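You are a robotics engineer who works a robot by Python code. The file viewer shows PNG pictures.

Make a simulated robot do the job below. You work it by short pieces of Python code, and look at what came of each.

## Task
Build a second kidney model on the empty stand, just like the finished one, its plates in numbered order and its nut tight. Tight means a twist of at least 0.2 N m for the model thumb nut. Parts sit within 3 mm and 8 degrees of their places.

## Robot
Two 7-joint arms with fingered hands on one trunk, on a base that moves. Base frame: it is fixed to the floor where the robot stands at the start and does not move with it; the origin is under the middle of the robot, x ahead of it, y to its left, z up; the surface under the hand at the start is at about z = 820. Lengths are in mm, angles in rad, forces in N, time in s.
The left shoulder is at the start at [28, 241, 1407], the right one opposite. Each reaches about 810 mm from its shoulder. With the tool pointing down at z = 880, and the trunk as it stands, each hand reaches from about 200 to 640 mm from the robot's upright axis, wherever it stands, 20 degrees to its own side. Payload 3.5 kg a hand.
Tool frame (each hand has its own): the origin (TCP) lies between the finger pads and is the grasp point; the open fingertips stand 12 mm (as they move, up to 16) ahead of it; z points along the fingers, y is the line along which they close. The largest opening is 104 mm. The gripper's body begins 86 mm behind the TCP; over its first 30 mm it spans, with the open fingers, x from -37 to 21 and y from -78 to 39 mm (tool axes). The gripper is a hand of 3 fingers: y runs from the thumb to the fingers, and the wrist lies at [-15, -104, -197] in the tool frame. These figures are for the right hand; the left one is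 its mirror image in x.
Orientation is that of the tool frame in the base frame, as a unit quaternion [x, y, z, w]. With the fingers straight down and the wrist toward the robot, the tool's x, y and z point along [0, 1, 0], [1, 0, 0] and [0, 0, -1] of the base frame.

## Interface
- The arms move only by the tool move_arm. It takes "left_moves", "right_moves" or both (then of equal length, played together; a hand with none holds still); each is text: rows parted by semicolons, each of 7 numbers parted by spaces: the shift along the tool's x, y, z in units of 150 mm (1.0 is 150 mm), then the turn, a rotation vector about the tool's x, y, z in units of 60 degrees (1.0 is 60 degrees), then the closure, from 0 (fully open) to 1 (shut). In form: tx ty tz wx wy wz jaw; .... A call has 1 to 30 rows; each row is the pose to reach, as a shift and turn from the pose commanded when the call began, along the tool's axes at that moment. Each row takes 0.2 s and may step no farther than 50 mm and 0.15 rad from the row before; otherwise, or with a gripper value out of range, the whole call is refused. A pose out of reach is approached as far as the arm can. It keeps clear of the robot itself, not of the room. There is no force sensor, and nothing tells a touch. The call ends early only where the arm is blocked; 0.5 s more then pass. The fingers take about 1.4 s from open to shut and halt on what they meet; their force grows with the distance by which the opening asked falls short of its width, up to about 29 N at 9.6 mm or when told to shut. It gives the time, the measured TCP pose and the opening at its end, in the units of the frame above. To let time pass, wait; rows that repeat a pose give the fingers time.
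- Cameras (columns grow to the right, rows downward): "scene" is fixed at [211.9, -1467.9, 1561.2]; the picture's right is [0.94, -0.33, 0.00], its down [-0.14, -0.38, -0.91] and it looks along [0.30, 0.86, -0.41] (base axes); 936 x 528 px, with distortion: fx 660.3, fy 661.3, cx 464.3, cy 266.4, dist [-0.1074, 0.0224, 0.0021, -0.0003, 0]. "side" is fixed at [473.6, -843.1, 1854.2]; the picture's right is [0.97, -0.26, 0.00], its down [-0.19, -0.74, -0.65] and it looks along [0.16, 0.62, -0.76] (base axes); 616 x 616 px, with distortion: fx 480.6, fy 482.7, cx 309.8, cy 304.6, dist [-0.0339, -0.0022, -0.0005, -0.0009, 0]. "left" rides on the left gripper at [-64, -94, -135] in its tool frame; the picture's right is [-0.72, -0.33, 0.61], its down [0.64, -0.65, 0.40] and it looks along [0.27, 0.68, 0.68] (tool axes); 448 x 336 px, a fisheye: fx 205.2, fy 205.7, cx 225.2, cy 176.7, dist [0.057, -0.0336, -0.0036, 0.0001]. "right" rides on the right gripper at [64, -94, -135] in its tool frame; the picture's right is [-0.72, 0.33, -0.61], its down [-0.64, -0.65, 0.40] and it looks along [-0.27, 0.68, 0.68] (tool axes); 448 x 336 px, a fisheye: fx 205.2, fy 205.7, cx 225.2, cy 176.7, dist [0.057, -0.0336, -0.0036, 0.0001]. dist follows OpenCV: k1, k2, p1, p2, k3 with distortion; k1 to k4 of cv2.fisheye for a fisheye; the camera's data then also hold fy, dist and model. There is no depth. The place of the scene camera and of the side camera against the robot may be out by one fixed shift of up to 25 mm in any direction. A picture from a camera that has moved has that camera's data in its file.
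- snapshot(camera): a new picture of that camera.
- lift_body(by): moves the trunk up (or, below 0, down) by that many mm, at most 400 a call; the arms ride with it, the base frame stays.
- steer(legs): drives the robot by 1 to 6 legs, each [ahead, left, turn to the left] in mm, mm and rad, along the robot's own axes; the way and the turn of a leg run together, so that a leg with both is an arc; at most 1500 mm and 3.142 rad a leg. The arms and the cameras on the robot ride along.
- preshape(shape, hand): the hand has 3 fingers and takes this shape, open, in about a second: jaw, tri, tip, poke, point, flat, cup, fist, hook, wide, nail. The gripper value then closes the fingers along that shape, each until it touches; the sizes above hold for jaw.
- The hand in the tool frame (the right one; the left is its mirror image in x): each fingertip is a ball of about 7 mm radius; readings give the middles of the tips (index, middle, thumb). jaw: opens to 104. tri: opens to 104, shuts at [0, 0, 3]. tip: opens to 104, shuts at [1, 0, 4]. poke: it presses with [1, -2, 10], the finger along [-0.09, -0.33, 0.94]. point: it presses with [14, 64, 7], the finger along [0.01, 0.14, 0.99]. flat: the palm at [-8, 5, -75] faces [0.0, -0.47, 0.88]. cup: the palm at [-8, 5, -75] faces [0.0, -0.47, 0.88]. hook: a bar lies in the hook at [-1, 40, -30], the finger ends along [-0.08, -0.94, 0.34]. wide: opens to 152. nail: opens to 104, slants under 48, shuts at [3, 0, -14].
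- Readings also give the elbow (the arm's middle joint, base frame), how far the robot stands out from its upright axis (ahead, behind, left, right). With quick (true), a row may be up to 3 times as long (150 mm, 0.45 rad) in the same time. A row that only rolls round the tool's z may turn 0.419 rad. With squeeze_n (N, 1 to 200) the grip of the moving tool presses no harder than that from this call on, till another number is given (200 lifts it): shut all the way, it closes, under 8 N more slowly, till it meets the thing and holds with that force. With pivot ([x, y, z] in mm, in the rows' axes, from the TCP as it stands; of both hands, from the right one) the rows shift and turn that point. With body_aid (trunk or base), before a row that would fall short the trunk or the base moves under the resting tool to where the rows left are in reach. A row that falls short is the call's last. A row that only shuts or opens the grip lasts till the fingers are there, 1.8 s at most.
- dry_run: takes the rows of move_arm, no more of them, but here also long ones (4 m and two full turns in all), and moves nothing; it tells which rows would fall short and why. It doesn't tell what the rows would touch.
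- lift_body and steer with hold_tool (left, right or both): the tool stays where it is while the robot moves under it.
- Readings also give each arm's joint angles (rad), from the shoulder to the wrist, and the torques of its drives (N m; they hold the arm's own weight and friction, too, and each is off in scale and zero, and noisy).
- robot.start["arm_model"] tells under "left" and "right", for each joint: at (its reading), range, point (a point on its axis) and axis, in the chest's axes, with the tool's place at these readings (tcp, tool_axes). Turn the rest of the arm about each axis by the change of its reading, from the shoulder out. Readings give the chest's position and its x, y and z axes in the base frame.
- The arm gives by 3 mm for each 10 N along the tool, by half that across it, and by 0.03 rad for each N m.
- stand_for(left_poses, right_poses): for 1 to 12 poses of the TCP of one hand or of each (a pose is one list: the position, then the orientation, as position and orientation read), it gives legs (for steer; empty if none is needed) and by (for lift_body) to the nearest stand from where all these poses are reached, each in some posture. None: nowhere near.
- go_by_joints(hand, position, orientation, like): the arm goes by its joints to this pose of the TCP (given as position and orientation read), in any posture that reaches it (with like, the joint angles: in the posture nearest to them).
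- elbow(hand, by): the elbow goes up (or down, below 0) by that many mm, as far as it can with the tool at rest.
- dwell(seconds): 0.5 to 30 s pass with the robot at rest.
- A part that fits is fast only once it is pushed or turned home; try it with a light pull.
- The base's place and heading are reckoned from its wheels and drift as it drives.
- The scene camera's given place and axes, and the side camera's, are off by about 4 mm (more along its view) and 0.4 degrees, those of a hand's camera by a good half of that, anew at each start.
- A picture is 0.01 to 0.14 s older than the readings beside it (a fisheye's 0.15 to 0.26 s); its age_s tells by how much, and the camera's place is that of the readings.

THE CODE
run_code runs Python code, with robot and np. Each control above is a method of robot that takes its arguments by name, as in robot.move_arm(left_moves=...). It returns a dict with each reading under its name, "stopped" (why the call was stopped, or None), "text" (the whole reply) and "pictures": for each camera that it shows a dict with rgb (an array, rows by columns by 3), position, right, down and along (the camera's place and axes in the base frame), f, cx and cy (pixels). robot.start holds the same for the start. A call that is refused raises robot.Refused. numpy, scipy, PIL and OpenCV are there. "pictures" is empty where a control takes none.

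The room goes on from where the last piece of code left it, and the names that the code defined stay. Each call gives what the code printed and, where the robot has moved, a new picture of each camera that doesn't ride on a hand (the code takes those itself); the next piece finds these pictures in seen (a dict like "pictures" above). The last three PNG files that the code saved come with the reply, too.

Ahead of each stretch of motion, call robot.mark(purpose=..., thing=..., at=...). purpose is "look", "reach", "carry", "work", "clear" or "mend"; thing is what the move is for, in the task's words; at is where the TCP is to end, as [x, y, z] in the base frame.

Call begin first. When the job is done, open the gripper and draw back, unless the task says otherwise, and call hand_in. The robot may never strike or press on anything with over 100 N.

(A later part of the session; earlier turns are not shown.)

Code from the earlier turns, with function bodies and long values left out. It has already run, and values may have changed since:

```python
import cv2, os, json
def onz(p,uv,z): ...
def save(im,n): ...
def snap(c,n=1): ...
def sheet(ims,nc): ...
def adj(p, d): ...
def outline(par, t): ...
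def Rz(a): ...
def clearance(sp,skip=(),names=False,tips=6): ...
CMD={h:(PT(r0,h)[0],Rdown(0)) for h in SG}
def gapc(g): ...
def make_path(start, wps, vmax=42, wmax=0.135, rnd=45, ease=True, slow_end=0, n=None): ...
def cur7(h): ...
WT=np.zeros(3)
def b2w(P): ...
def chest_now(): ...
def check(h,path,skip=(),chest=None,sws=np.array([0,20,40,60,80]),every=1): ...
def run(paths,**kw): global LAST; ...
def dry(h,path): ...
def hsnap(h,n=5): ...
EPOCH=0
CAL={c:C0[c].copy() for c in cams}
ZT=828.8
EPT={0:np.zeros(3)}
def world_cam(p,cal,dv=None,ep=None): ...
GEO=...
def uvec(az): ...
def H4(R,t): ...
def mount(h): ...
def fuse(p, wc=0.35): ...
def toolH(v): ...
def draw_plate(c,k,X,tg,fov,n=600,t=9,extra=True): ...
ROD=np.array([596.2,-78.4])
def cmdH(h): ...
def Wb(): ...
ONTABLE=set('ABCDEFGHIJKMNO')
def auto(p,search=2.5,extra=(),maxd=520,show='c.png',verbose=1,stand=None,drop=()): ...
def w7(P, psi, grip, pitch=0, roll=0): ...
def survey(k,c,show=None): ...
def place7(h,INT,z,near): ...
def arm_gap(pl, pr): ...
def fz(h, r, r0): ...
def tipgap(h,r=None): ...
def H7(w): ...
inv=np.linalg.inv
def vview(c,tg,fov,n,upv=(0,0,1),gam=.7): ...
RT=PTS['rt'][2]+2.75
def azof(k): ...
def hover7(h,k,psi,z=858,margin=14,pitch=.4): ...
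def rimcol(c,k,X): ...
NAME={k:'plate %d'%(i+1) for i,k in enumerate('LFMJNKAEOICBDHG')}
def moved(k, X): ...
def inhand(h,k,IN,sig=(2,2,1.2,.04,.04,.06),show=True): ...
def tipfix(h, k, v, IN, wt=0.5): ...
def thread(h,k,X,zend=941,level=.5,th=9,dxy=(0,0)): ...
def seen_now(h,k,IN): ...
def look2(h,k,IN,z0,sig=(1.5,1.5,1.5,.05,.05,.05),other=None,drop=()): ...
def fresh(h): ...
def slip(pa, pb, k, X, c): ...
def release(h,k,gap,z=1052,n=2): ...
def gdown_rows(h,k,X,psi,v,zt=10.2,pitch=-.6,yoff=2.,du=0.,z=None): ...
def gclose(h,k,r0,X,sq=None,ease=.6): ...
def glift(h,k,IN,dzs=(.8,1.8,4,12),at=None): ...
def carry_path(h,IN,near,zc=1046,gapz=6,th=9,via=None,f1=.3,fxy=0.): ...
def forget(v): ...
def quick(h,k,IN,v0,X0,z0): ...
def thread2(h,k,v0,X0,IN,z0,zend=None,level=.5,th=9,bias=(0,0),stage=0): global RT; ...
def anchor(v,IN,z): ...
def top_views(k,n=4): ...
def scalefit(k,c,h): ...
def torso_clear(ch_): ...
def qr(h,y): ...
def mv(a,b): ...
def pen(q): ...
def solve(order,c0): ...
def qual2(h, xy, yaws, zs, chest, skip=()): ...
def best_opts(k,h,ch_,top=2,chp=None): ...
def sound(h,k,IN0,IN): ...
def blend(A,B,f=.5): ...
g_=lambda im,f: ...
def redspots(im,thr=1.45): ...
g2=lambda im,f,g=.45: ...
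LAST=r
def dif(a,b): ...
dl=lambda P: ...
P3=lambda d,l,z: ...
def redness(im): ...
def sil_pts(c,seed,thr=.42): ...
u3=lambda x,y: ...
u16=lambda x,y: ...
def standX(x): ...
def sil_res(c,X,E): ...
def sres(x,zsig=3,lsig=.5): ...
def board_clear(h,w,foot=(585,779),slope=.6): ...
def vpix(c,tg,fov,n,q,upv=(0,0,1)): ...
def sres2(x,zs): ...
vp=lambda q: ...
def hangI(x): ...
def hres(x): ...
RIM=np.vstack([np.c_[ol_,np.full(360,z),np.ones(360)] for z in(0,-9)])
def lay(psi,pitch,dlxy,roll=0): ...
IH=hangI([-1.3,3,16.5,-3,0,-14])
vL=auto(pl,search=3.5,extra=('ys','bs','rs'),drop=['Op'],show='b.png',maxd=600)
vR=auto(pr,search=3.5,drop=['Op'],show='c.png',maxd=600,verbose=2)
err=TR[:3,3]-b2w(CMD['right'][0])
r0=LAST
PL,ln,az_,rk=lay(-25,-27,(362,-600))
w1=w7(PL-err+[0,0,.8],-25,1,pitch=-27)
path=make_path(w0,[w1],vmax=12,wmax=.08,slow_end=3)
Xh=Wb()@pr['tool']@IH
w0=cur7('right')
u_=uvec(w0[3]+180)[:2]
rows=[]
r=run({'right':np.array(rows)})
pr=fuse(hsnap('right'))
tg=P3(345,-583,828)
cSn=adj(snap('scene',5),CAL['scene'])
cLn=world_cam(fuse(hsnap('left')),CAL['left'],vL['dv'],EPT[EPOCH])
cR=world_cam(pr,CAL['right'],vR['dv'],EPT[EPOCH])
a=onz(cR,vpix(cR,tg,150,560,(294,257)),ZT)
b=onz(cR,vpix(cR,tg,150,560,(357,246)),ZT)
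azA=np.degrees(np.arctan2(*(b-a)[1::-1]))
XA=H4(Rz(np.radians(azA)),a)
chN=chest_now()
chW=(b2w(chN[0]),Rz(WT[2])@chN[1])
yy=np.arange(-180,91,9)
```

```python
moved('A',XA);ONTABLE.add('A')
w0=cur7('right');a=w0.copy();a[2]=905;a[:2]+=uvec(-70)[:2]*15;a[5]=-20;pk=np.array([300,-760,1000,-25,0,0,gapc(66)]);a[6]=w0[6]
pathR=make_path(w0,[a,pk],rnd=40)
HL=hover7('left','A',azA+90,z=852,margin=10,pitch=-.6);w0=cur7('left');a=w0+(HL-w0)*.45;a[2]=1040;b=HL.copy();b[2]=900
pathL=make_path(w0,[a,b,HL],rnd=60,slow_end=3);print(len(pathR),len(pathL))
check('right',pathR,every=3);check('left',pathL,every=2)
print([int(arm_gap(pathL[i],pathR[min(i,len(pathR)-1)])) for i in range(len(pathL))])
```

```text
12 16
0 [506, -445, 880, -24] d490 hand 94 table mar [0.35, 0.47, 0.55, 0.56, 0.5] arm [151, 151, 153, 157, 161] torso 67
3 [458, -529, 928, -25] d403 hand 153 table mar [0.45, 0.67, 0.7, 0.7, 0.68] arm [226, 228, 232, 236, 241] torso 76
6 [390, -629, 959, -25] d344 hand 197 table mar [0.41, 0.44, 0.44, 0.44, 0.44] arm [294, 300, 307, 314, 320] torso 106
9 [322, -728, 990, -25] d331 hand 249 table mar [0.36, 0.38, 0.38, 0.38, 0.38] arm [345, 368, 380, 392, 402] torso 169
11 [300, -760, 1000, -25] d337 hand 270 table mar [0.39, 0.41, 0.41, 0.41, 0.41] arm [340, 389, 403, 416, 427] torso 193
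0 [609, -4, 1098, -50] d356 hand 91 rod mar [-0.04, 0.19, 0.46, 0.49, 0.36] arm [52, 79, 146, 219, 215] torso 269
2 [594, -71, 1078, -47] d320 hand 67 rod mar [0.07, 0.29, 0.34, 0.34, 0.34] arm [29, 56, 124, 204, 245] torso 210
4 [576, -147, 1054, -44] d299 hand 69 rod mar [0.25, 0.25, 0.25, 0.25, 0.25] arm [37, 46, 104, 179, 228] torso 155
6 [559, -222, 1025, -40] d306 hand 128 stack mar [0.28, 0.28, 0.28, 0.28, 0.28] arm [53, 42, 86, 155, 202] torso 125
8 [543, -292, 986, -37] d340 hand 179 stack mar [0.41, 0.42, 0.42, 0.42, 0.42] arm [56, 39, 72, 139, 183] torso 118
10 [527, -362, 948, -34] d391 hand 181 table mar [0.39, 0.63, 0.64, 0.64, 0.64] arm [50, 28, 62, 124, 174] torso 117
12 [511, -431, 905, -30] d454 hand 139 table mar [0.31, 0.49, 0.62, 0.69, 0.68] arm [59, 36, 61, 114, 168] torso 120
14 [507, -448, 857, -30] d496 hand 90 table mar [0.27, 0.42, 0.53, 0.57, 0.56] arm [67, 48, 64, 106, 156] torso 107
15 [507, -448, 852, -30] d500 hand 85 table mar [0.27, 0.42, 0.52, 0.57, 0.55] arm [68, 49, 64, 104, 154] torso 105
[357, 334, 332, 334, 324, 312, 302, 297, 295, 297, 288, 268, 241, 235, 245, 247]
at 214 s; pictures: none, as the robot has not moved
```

```python
robot.mark(purpose='reach',thing=NAME['A'],at=[float(HL[0]),float(HL[1]),832.])
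r=run({'left':pathL,'right':pathR});h='left';k='A'
v=auto(fuse(hsnap(h)),drop=['Op']);sh=[];G0=GEO[k];X=survey(k,v['c'],sh);print(G0,rimcol(v['c'],k,X));save(sheet(sh+[cv2.resize(v['c']['rgb'],(667,500))],3),'d.png')
```

```text
t217.9 left pos [ 510.9 -448.5  852.3] err [ 3.7 -0.5  0.3] rot err [ 0.19 -0.2  -0.03] gap 61.2 swivel 16 q [0.29, -0.02, -0.82, 1.26, -0.31, -0.99, 0.88] tips [[-5.9, 37.4, 4.0], [11.2, 38.3, 4.6], [-0.2, -38.5, 3.2]]
t217.9 right pos [ 299.4 -760.5  997.2] err [-0.6 -0.5 -2.8] rot err [-0.24 -0.69  0.35] gap 68.3 swivel 89 q [-0.2, 1.23, -0.32, 2.1, 0.48, -0.81, 0.89] tips [[5.7, 39.8, 4.2], [-10.7, 39.9, 4.1], [-0.4, -41.3, 2.7]]
ZT 829.64+-0.56 rms 0.61 rod [ 597.43  -79.21 1004.91] az 107.9 sp 18.05 stand z 844.47 cal {'l': [1.7, -2.0, 4.6], 'r': [0.2, -0.1, 0.8]}
61 left dv [ 0.17 -0.08  0.13] [ 0.02 -0.01 -0.03] n 4 0 0 rms 0.11 {}
epochs {5: ([0.0, 0.0], 0.0), 6: ([8.3, -5.2], -0.5)}
A spacing 18.25 az -118.5 [ 513.72 -453.98  829.64] size [72.7 51.5  1.6  8.3] err 0.27 n 50
(np.float64(71.80069231147456), np.float64(50.59988093250065), np.float64(1.7552060658888768), np.float64(7.983771195126442)) (array([57., 25., 21.], dtype=float32), np.float32(0.43), np.float32(0.37), 4.5)
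at 218 s; pictures: scene, side, c.png
```

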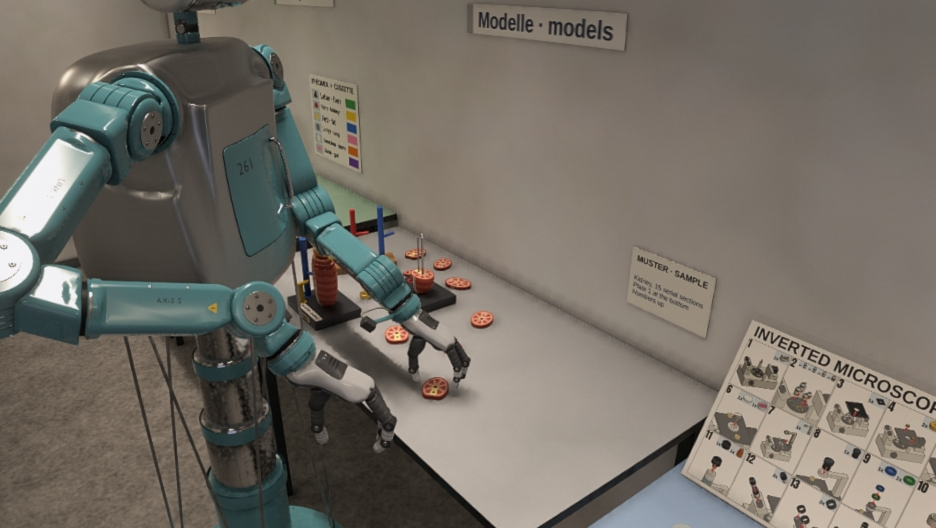

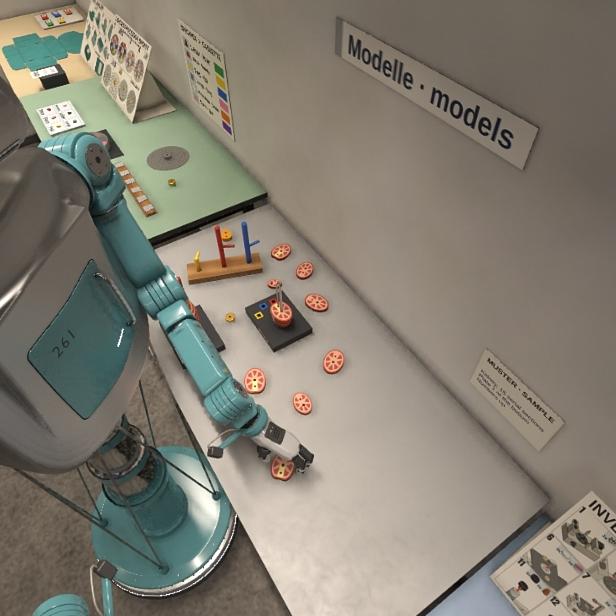

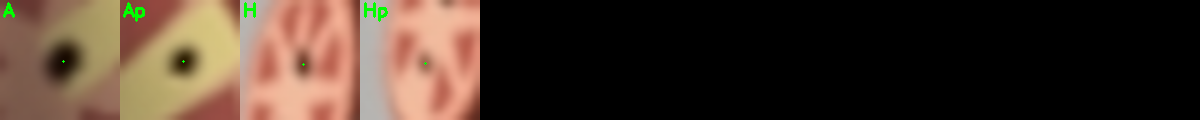

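```python
save(sheet(sh+[cv2.resize(v['c']['rgb'],(660,495))],3),'a.png')
GEO[k]=tuple((np.array(G0)*.7+np.array(GEO[k])*.3).tolist())
print('tool-cmd',(toolH(v)[:3,3]-b2w(CMD[h][0])).round(2))
def gshut(h,k,r0,X,sq=10,dz=0.):
    # a row that only shuts lasts till the fingers are there
    w=cur7(h);w[6]=1;r=run({h:np.array([w])},squeeze_n=sq);print('force',fz(h,r,r0),'tip gap',tipgap(h),'fresh',fresh(h)[1],'length %.1f width %.1f'%(GEO[k][0]-GEO[k][3],GEO[k][1]))
    T_=Wb()@cmdH(h);T_[2,3]=ZT+2.4+dz
    return inhand(h,k,inv(T_)@X,(4,4,.3,.002,.002,.06))
rows=gdown_rows(h,k,X,azof(k)+90,v,zt=10.9);print(rows.round(1));check(h,rows[-1:])
```

```text
tool-cmd [ 2.29 -0.64  0.35]
[[ 509.5 -444.2  846.2  -30.     0.    -0.6    0.4]
 [ 509.5 -444.2  841.3  -30.     0.    -0.6    0.4]
 [ 509.5 -444.2  834.8  -30.     0.    -0.6    0.4]
 [ 509.5 -444.2  832.3  -30.     0.    -0.6    0.4]
 [ 509.5 -444.2  831.3  -30.     0.    -0.6    0.4]]
0 [509, -444, 831, -30] d512 hand 64 table mar [0.27, 0.41, 0.51, 0.55, 0.53] arm [68, 51, 63, 99, 144] torso 98
at 218 s; pictures: a.png
```

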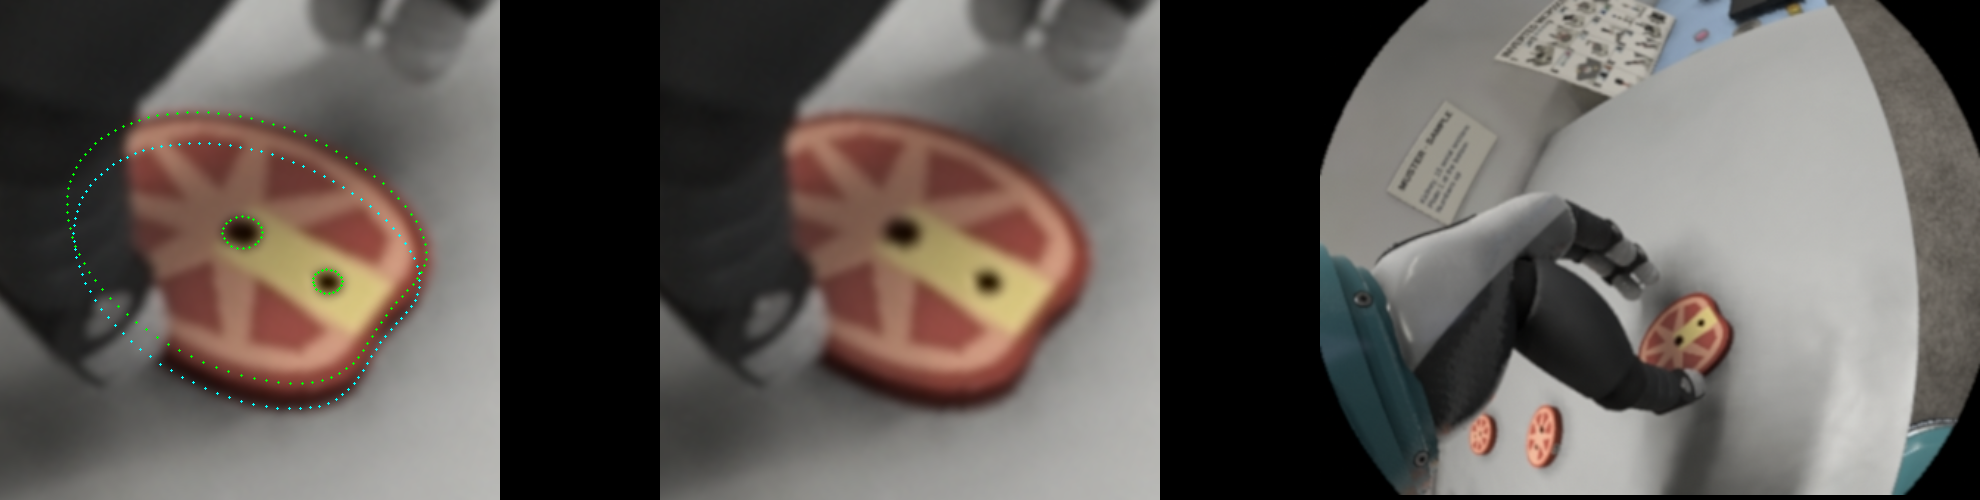

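```python
r0=LAST;rows=gdown_rows(h,k,X,azof(k)+90,v,zt=10.9,du=GEO[k][3]*.45-.4)
r=run({h:rows});print(rows[-1].round(1),'force',fz(h,r,r0))
def peek(h,k,X,fov=120):
    p=fuse(hsnap(h));c=world_cam(p,CAL[h],None,EPT[EPOCH]);save(sheet([draw_plate(c,k,X,X[:3,3],fov,700,extra=False,t=14 if k=='ad' else 9),vview(c,X[:3,3],fov,700)],2),'a.png');return p
p=peek(h,k,X)
```

```text
t219.2 left pos [ 512.1 -448.1  831. ] err [ 4.1 -1.  -0.3] rot err [ 0.13 -0.11  0.02] gap 61.5 swivel 16 q [0.3, -0.03, -0.82, 1.17, -0.33, -0.91, 0.9] tips [[-5.9, 37.4, 4.0], [11.2, 38.3, 4.6], [-0.4, -39.4, 2.6]]
[ 508.  -447.1  831.3  -30.     0.    -0.6    0.4] force [-2.7  3.2  7. ]
at 219 s; pictures: scene, side, a.png
```

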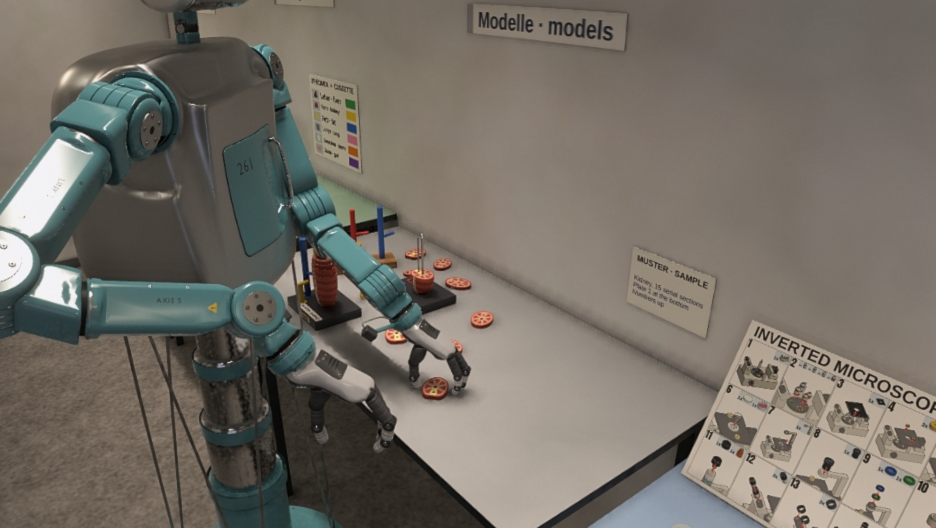

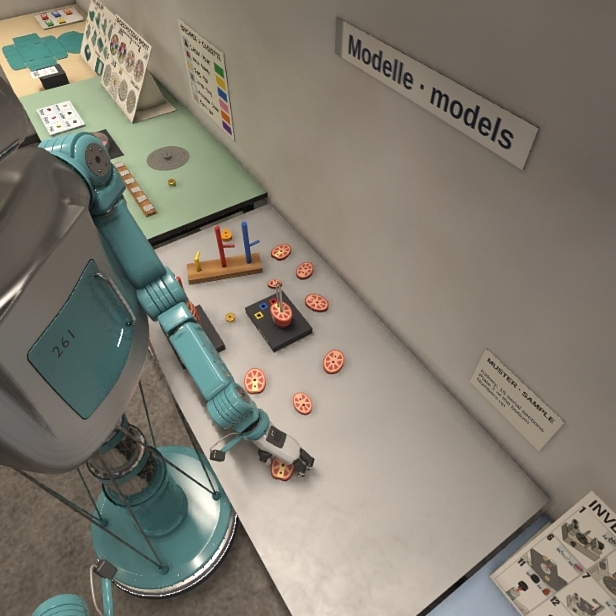

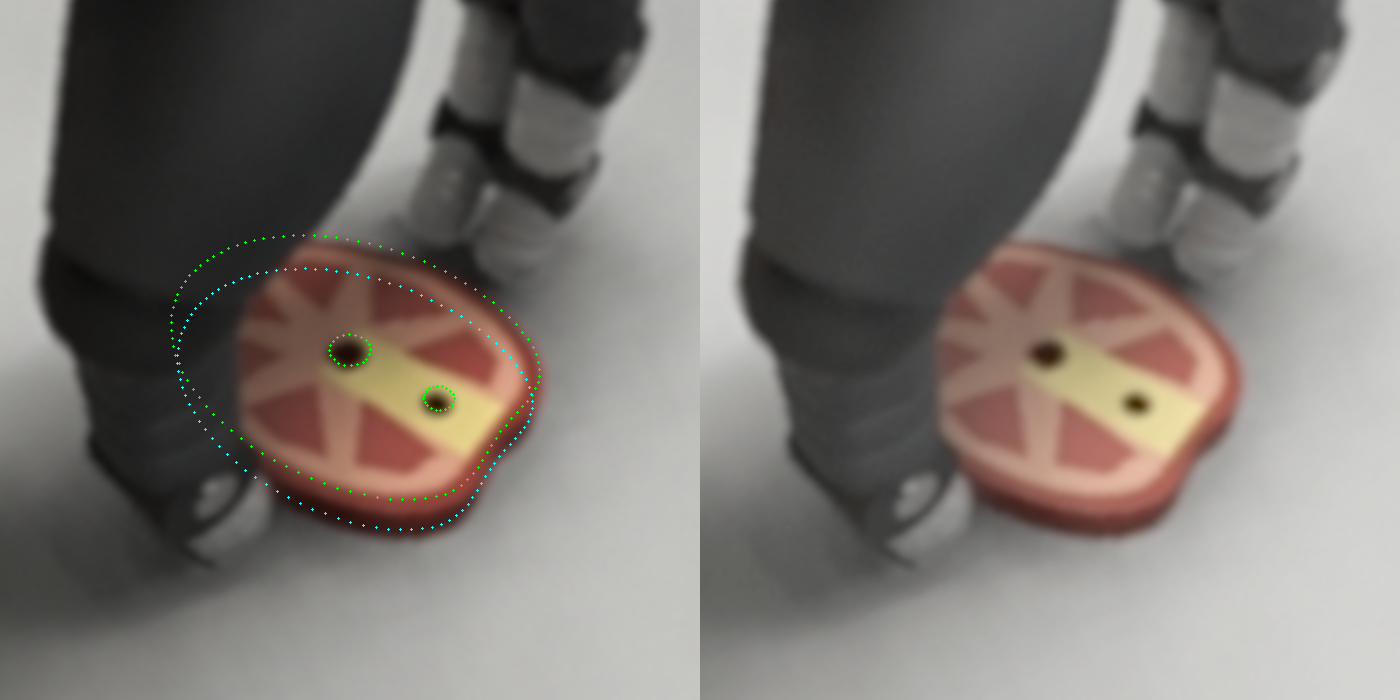

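```python
print((p['raw']@inv(mount(h)))[:3,3]-CMD[h][0],(v['p']['raw']@inv(mount(h)))[:3,3]-v['p']['cmd'][0])
IN0=gshut(h,k,r0,X,10)
```

```text
[ 2.882 -1.213  0.5  ] [ 2.649 -1.322  0.358]
t219.9 left pos [ 511.7 -448.2  831.2] err [ 3.7 -1.1 -0.1] rot err [ 0.07 -0.01  0.02] gap 50.0 swivel 16 q [0.3, -0.03, -0.82, 1.17, -0.33, -0.91, 0.9] tips [[-5.6, 31.3, 3.5], [10.9, 29.9, 4.3], [0.1, -34.8, 2.8]]
force [-2.2  2.   5.7] tip gap 51.4 fresh 51.9 length 64.0 width 50.9
shift [ 0.37 -1.42  0.23] +- [0.09 0.15 0.21] turn [0.   0.   0.43] +- [0.   0.   0.14] rms [(1904, 0.25)]
in hand [ 2.58 -1.64  2.15] yaw -87.6 tilt [0.  0.6] | tips from rim [7.7, 7.1, 7.8] above top [-1.  -1.8 -1. ] holes px [[230.25, 224.12], [246.0, 210.8]]
at 220 s; pictures: scene, side, a.png
```

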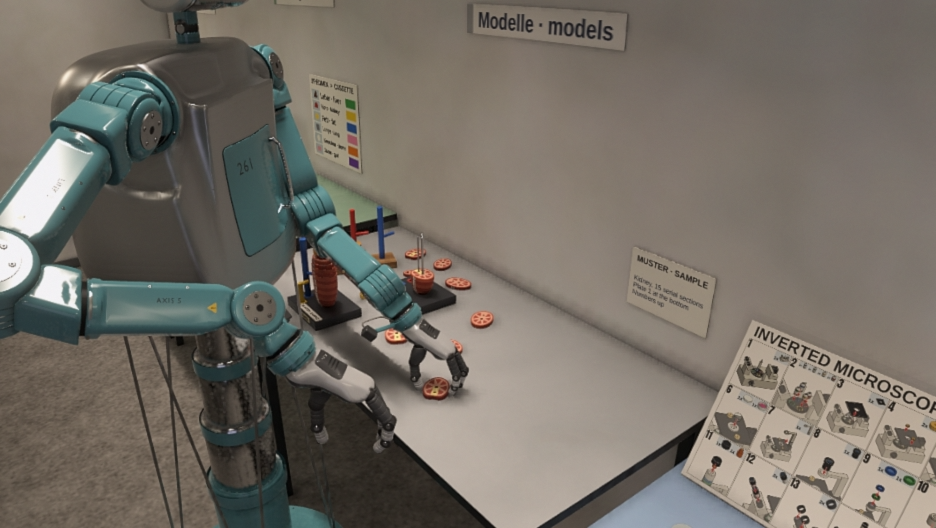

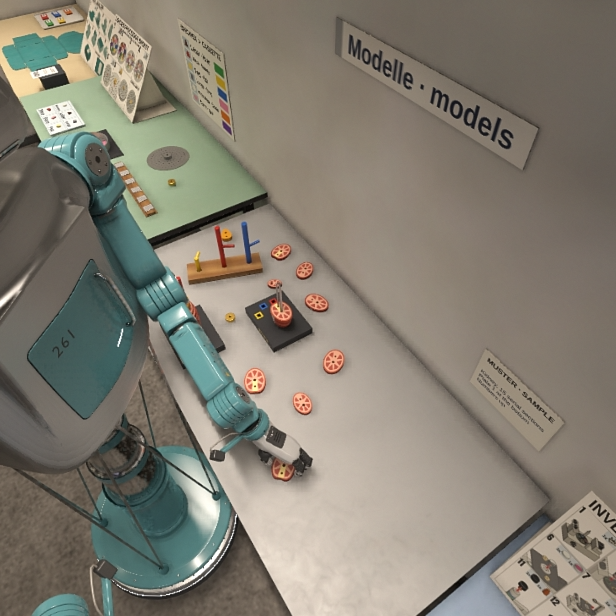

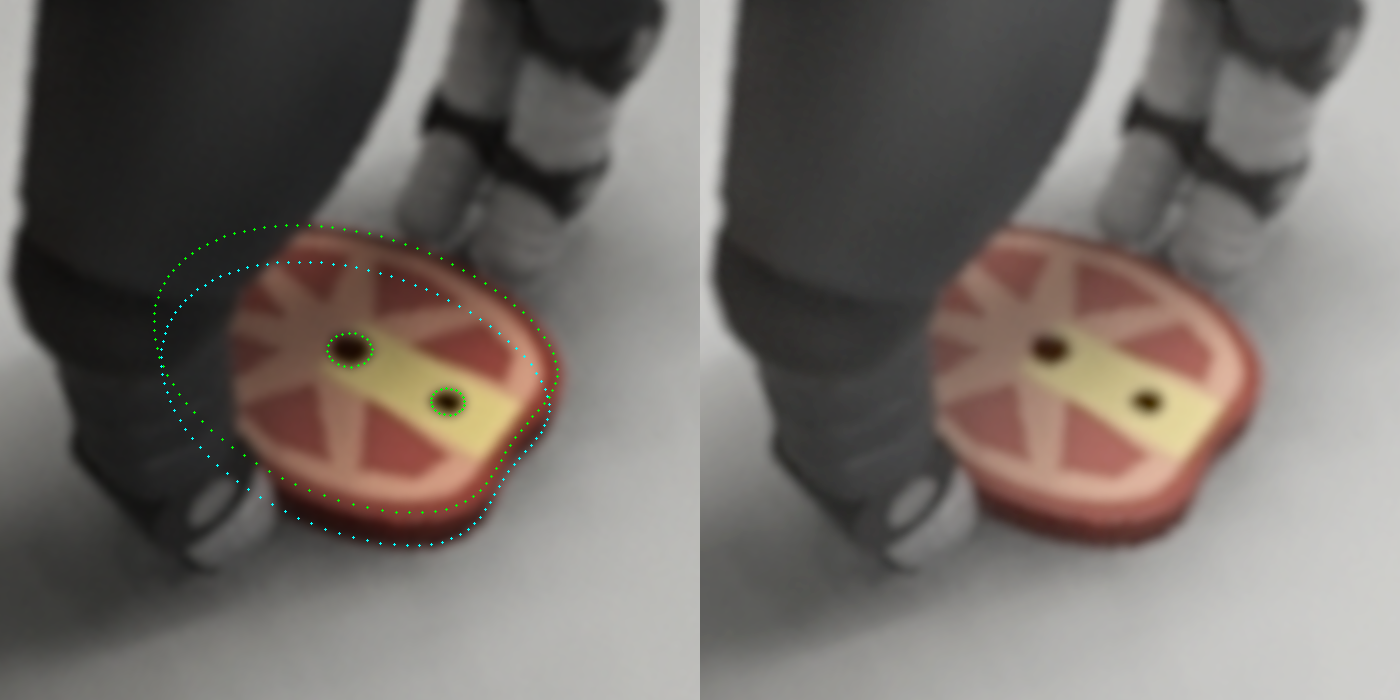

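```python
def wait(h,s):
    global LAST
    r=robot.dwell(seconds=s);LAST=r;print('t',r['time_s'],'opening',r[h+'_finger_gap'],'tip gap',tipgap(h),r[h+'_fingertips']);return r
r=wait(h,.8);print(fz(h,r,r0))
IN0=inhand(h,k,IN0,(3,3,.3,.02,.02,.06))
```

```text
t 220.7 opening 45.7 tip gap 47.6 [[-5.4, 27.5, 4.0], [11.9, 28.1, 4.4], [-0.6, -33.8, 3.6]]
[-3.7  3.7  8.4]
shift [ 0.02 -0.36  0.08] +- [0.11 0.17 0.24] turn [0.66 0.29 0.17] +- [0.29 0.31 0.2 ] rms [(1911, 0.26)]
in hand [ 2.55 -2.    2.07] yaw -87.4 tilt [-0.3 -0. ] | tips from rim [4.2, 5.9, 6.5] above top [-1.9 -2.4 -1.5] holes px [[230.37, 224.42], [246.18, 211.06]]
at 221 s; pictures: scene, side, a.png
```

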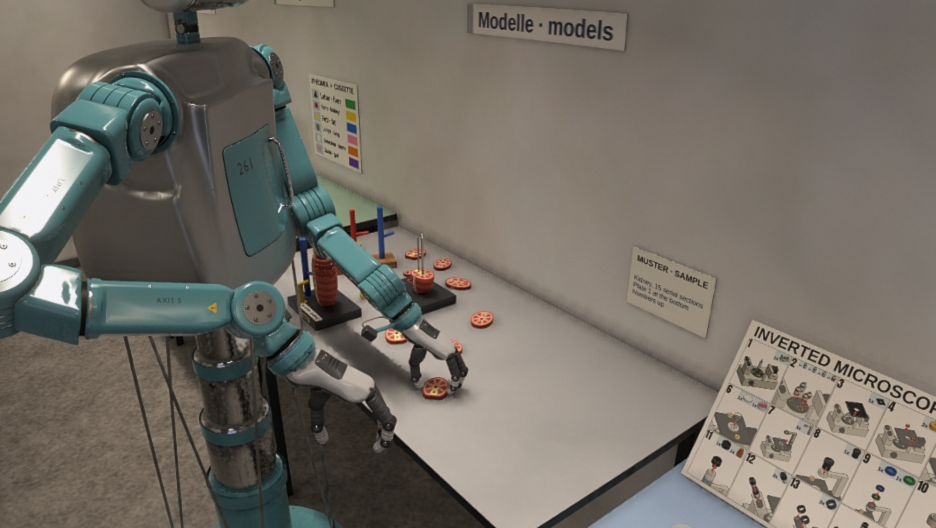

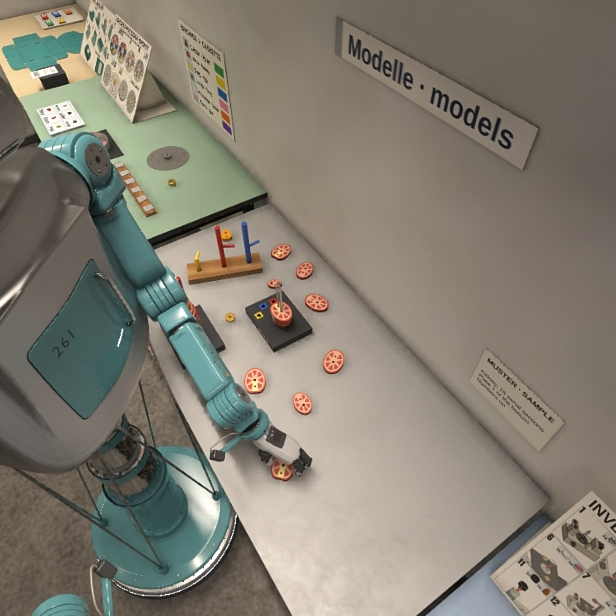

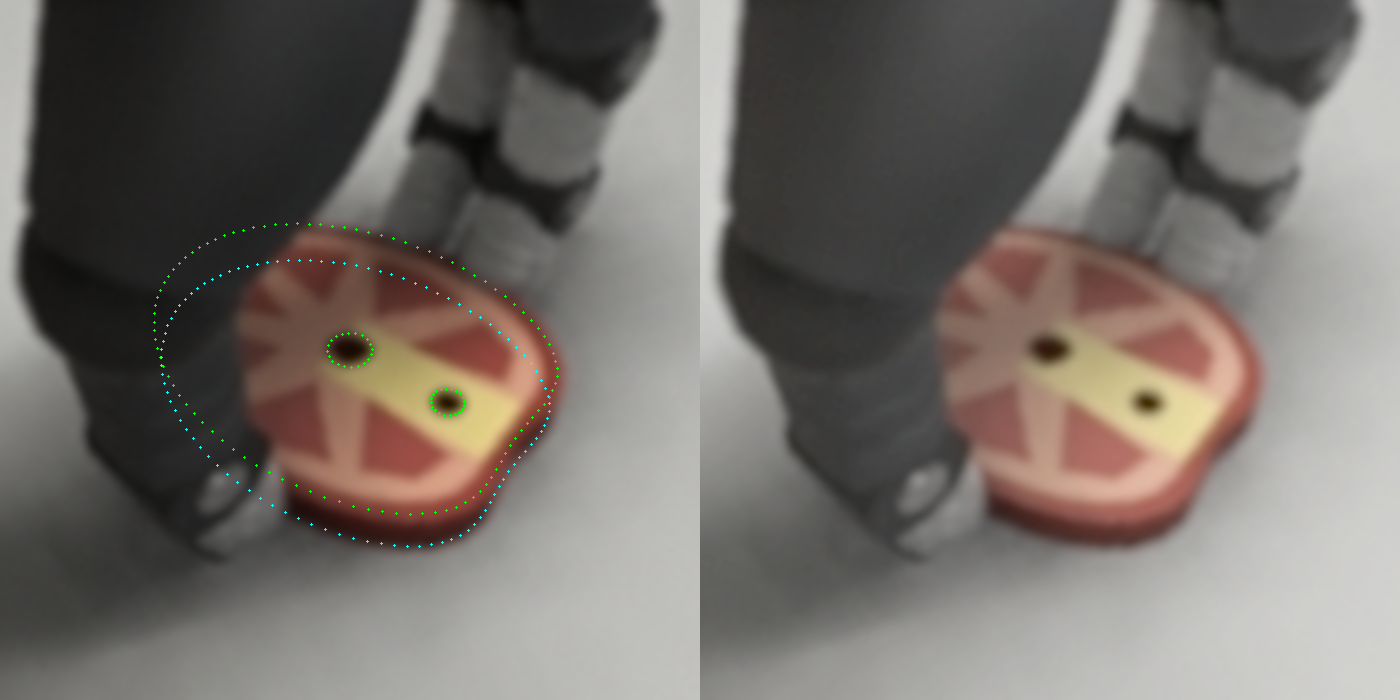

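```python
r=wait(h,.5)
pa=fuse(hsnap(h));IN=glift(h,k,IN0,dzs=(.6,1.6,3.2,7,14));sound(h,k,IN0,IN)
pb=fuse(hsnap(h));c=world_cam(pb,CAL[h],None,EPT[EPOCH]);print('slip',slip(pa,pb,k,Wb()@pb['tool']@IN,c))
```

```text
t 221.2 opening 45.7 tip gap 47.6 [[-5.4, 27.5, 4.0], [11.9, 28.1, 4.4], [-0.6, -33.8, 3.6]]
t222.8 left pos [ 510.9 -447.3  845. ] err [ 2.9 -0.2 -0.3] rot err [ 0.13 -0.11 -0.08] gap 45.6 swivel 16 q [0.29, -0.02, -0.82, 1.23, -0.32, -0.96, 0.88] tips [[-5.4, 27.5, 4.0], [11.9, 28.1, 4.4], [-0.6, -33.8, 3.6]]
tip gap 47.6
shift [ 0.16 -0.37  0.46] +- [0.17 0.28 0.41] turn [ 0.23 -1.65  0.12] +- [0.34 0.32 0.2 ] rms [(1901, 0.26)]
in hand [ 2.37 -2.36  1.61] yaw -87.3 tilt [ 1.3 -0.4] | tips from rim [4.5, 6.3, 6.1] above top [-2.7 -2.8 -1.9] holes px [[230.35, 224.51], [245.85, 210.91]]
sound
slip (array([-0.09, -0.14]), np.float64(0.98))
at 223 s; pictures: scene, side, a.png
```

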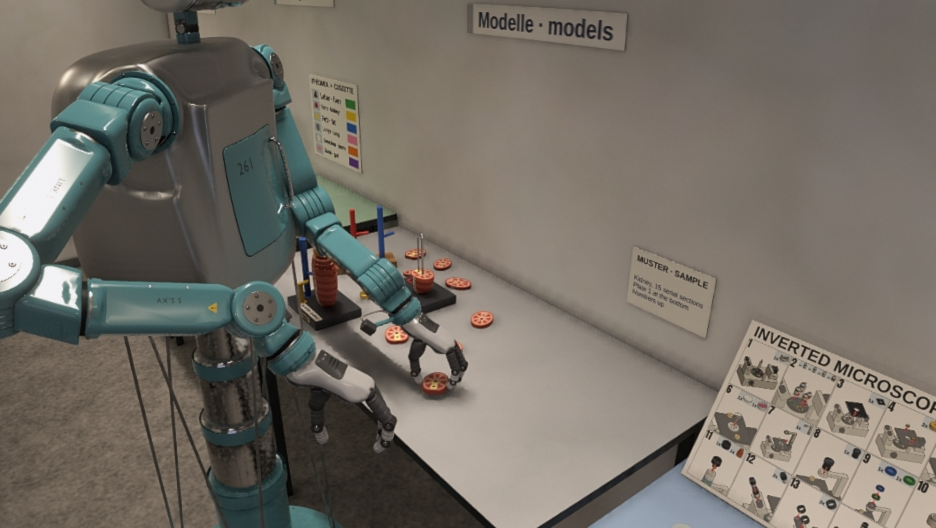

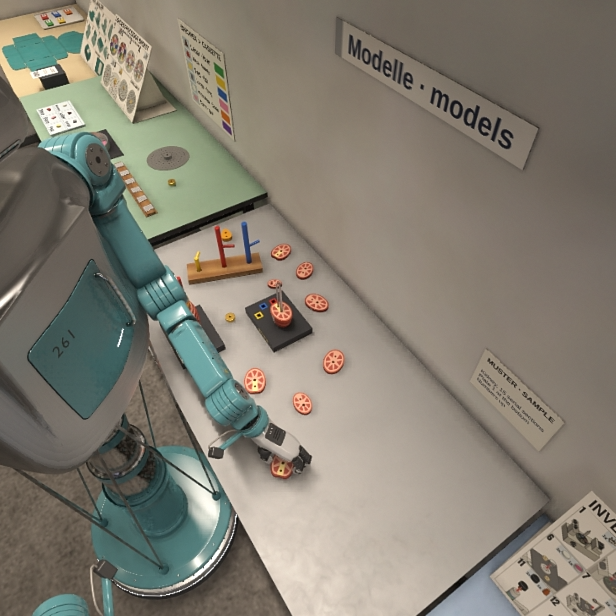

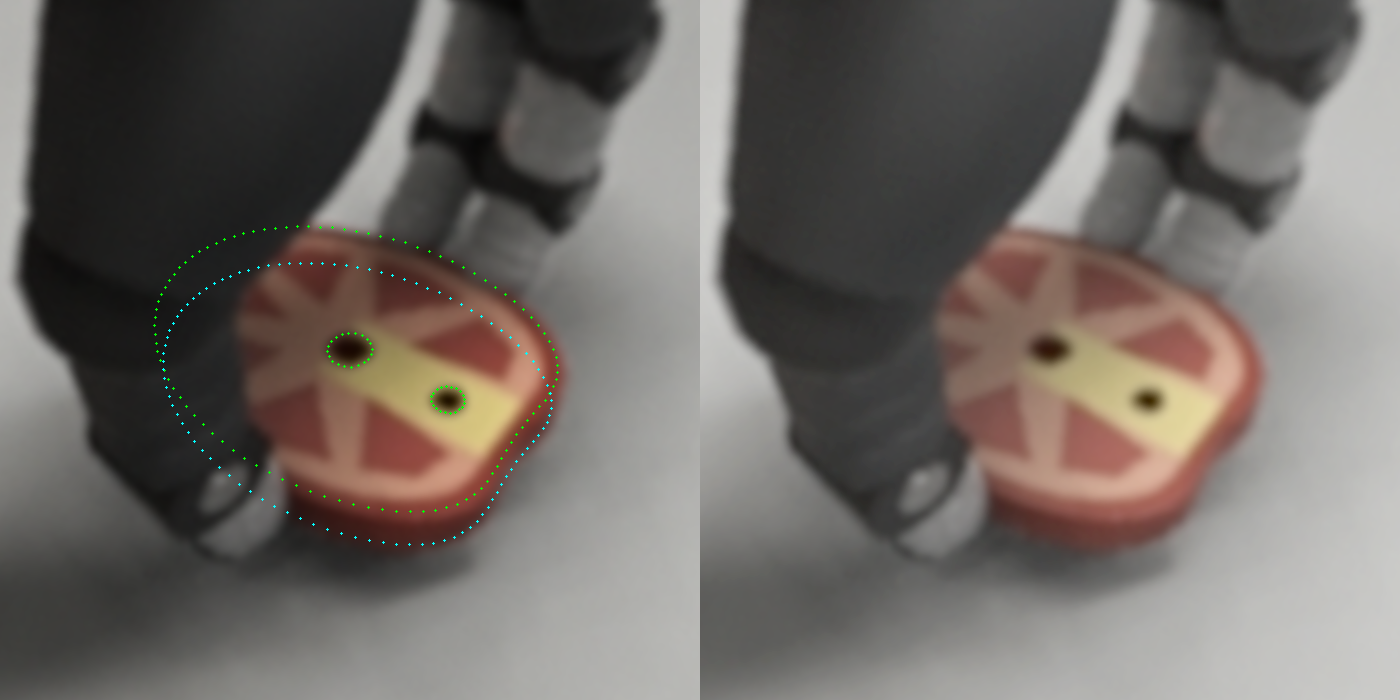

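```python
w0=cur7(h);tgt=place7(h,IN,RT+9+7,-162);print(tgt.round(1))
m=w7(np.array([565,-262,885.]),-105,1,pitch=-.6);p1=make_path(w0,[m],vmax=36,wmax=.13)
a=m.copy();a[:2]+=(tgt[:2]-m[:2])*.4;a[2]=1046;a[3]=-140;b=tgt.copy();b[2]=1046
p2=make_path(m,[a,b,tgt],vmax=36,wmax=.12,rnd=50,slow_end=3)
check(h,p1,every=2);check(h,p2,every=2)
def plate_clear(h,k,IN,path,th=9):
    o=outline((0,0,0,GEO[k][0]/2,GEO[k][1]/2,GEO[k][2],GEO[k][3]),np.linspace(0,6.283,24));P=np.vstack([np.c_[o*f,np.full(24,-th),np.ones(24)] for f in(1,.6,.25)]);out=[]
    for w in path:
        Q=(P@(Wb()@H7(w)@IN).T)[:,:3];c_,nm=clearance(np.c_[Q,np.zeros(len(Q))],(),True);out.append('%d%s'%(c_,nm[:3]))
    return out
print(plate_clear(h,k,IN,np.vstack([p1,p2])))
```

```text
[ 586.8  -67.2 1025.2 -164.3    1.3    0.4    1. ]
0 [510, -439, 847, -33] d497 hand 80 table mar [0.29, 0.45, 0.55, 0.6, 0.59] arm [62, 43, 58, 99, 149] torso 109
2 [519, -406, 854, -46] d474 hand 87 table mar [0.36, 0.54, 0.69, 0.77, 0.77] arm [49, 28, 46, 92, 141] torso 124
4 [529, -367, 862, -61] d460 hand 95 table mar [0.39, 0.6, 0.78, 0.9, 0.95] arm [44, 27, 50, 91, 130] torso 146
6 [539, -328, 869, -75] d457 hand 103 table mar [0.4, 0.62, 0.83, 0.98, 0.98] arm [38, 30, 55, 98, 105] torso 150
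8 [549, -290, 877, -90] d465 hand 75 rod mar [0.41, 0.64, 0.85, 1.02, 1.02] arm [32, 32, 65, 74, 76] torso 176
10 [557, -258, 884, -102] d476 hand 56 rod mar [0.44, 0.61, 0.81, 1.03, 1.09] arm [30, 35, 58, 59, 63] torso 210
11 [559, -252, 885, -105] d479 hand 54 rod mar [0.41, 0.57, 0.78, 1.0, 1.1] arm [30, 36, 56, 57, 62] torso 216
0 [560, -247, 897, -107] d474 hand 60 rod mar [0.34, 0.51, 0.72, 0.94, 1.08] arm [30, 38, 61, 64, 70] torso 221
2 [563, -223, 948, -118] d459 hand 70 rod mar [0.07, 0.25, 0.48, 0.72, 0.97] arm [36, 49, 92, 101, 111] torso 239
4 [567, -196, 1007, -131] d449 hand 92 rod mar [-0.21, -0.02, 0.22, 0.48, 0.73] arm [53, 69, 117, 152, 163] torso 254
6 [573, -156, 1043, -144] d449 hand 79 rod mar [-0.44, -0.24, 0.0, 0.26, 0.51] arm [72, 90, 137, 160, 154] torso 264
8 [582, -99, 1046, -157] d460 hand 36 rod mar [-0.57, -0.4, -0.17, 0.08, 0.32] arm [83, 102, 144, 139, 134] torso 270
10 [587, -67, 1029, -164] d472 hand 12 rod mar [-0.57, -0.43, -0.22, 0.01, 0.25] arm [83, 103, 135, 130, 125] torso 269
11 [587, -67, 1025, -164] d473 hand 8 rod mar [-0.55, -0.42, -0.22, 0.02, 0.25] arm [82, 102, 135, 130, 125] torso 268
['14tab', '17tab', '21tab', '25tab', '29tab', '33tab', '37tab', '41tab', '45tab', '49tab', '51tab', '52tab', '64tab', '86tab', '94sta', '86sta', '87sta', '78rod', '60rod', '39rod', '27rod', '23rod', '11rod', '7rod']
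at 223 s; pictures: none, as the robot has not moved
```

```python
dry(h,np.vstack([p1,p2]))
```

```text
every row is in reach
left fingertips at the last pose, as now bent (base frame): [[559.0, -69.0, 1021.0], [564.0, -86.0, 1021.0], [620.0, -58.0, 1023.0]]
at 223 s; pictures: scene, side
```

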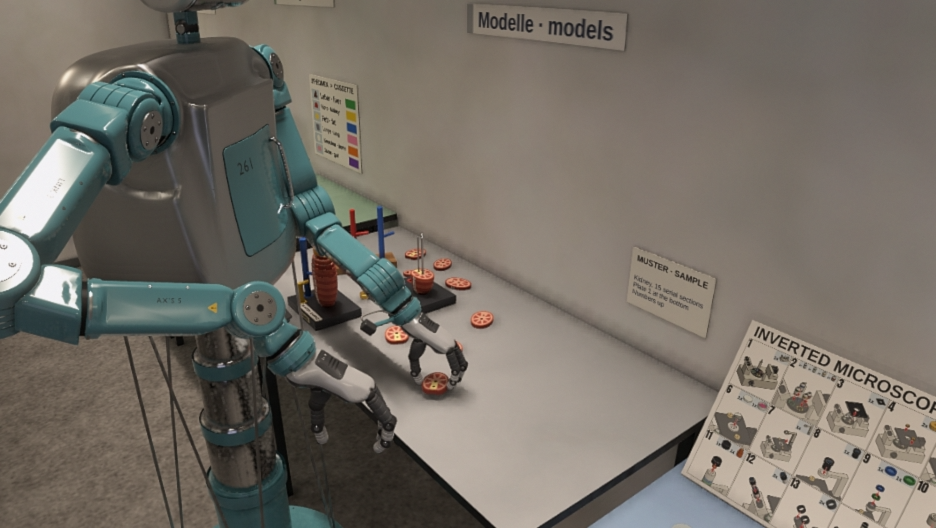

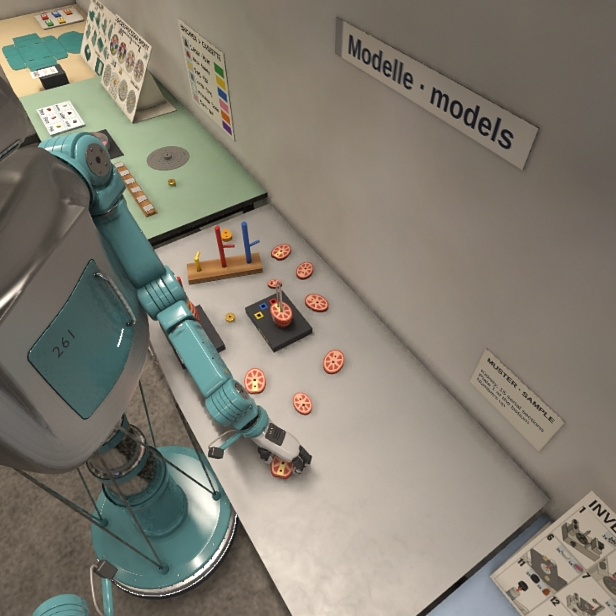

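```python
m=w7(np.array([565,-262,900.]),-105,1,pitch=-.6);p1=make_path(w0,[m],vmax=36,wmax=.13)
r=run({h:p1});pc=fuse(hsnap(h));c=world_cam(pc,CAL[h],None,EPT[EPOCH]);s=slip(pb,pc,k,Wb()@pc['tool']@IN,c);print('slip',s,tipgap(h))
IN1=inhand(h,k,IN,(1.5,1.5,1,.05,.05,.05))
```

```text
t225.6 left pos [ 560.8 -252.2  901. ] err [ 1.9 -0.3  1. ] rot err [-0.21 -0.05  0.14] gap 45.6 swivel 83 q [0.68, 0.81, -1.22, 1.46, 1.63, -0.75, -1.12] tips [[-5.4, 27.5, 4.0], [11.9, 28.1, 4.4], [-0.6, -33.8, 3.6]]
slip (array([0.1 , 0.06]), np.float64(0.99)) 47.6
shift [ 0.16 -0.29  0.23] +- [0.17 0.26 0.38] turn [-0.31 -0.01 -0.01] +- [0.33 0.32 0.2 ] rms [(1909, 0.3)]
in hand [ 2.2  -2.65  1.39] yaw -87.3 tilt [ 1.3 -0. ] | tips from rim [4.8, 6.6, 5.8] above top [-2.8 -2.8 -2.3] holes px [[230.46, 224.6], [246.0, 210.97]]
at 226 s; pictures: scene, side, a.png
```

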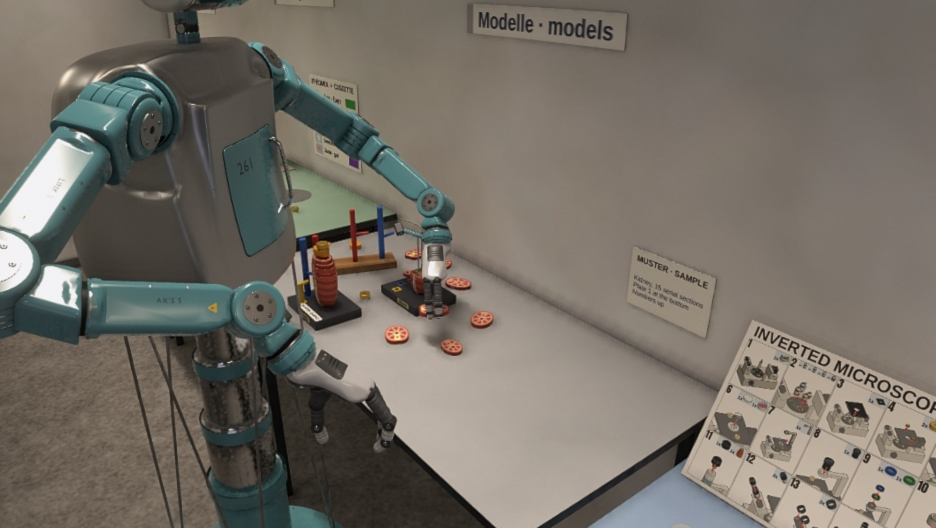

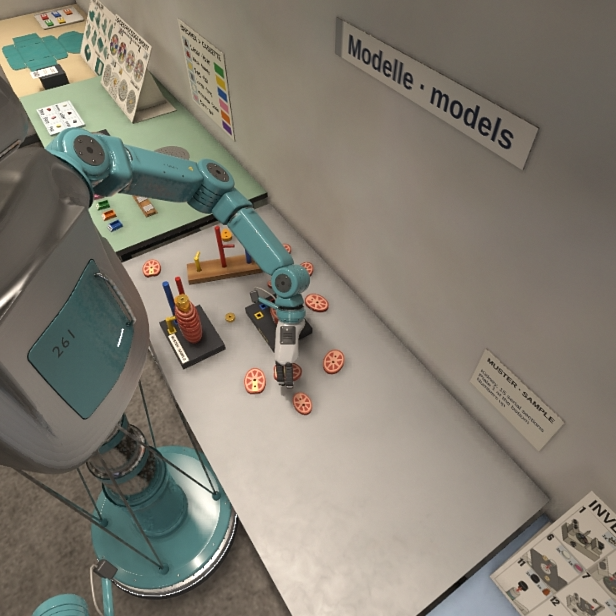

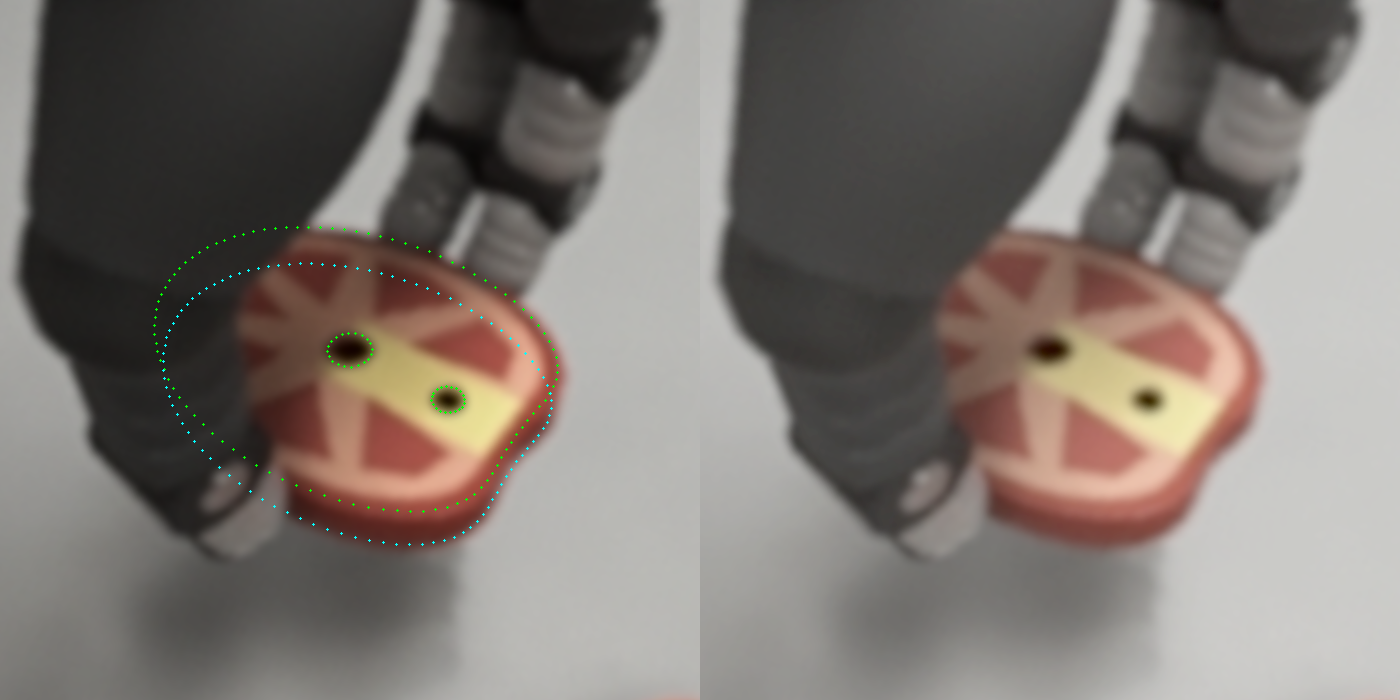

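```python
IN=IN1;tgt=place7(h,IN,RT+9+7,-162);tgt[:3]-=[1.5,-.3,.5];m=cur7(h)
a=m.copy();a[:2]+=(tgt[:2]-m[:2])*.4;a[2]=1046;a[3]=-140;b=tgt.copy();b[2]=1046
p2=make_path(m,[a,b,tgt],vmax=36,wmax=.12,rnd=50,slow_end=3)
r=run({h:p2});print(tipgap(h))
if tipgap(h)>40: v,X,IN=look2(h,k,IN,905)
```

```text
t228.3 left pos [ 586.7  -67.1 1024.9] err [1.6 0.1 0.5] rot err [ 0.07 -0.25  0.16] gap 45.6 swivel 89 q [0.92, 1.1, -1.19, 1.44, 1.86, -1.65, -2.18] tips [[-5.4, 27.5, 4.0], [11.9, 28.1, 4.4], [0.1, -32.6, 3.4]]
46.4
ZT 829.76+-0.56 rms 0.61 rod [ 597.42  -79.27 1004.94] az 107.9 sp 18.05 stand z 844.59 cal {'l': [1.8, -2.2, 4.5], 'r': [0.3, -0.1, 0.8]}
62 left dv [ 0.3   0.72 -0.  ] [ 0.07 -0.12  0.11] n 9 1 10 rms 0.78 {'B': [-0.1, 0.7]}
epochs {5: ([0.0, 0.0], 0.0), 6: ([8.7, -4.9], -0.46)}
shift [ 0.13  0.14 -0.27] +- [0.18 0.28 0.39] turn [-0.12 -0.13  0.04] +- [0.33 0.32 0.2 ] rms [(1929, 0.33)]
in hand [ 2.07 -2.51  1.65] tilt in hand [1.5 0.1] | hole - rod [0.42 2.36] z top 1023.4 turn [ 0.31 -0.37  0.24] tool-cmd [1.67 1.24 0.54]
mid hole - rod [0.45 2.38] pin hole - pin [ 0.43  2.33 23.45]
at 228 s; pictures: scene, side, b.png, a.png
```

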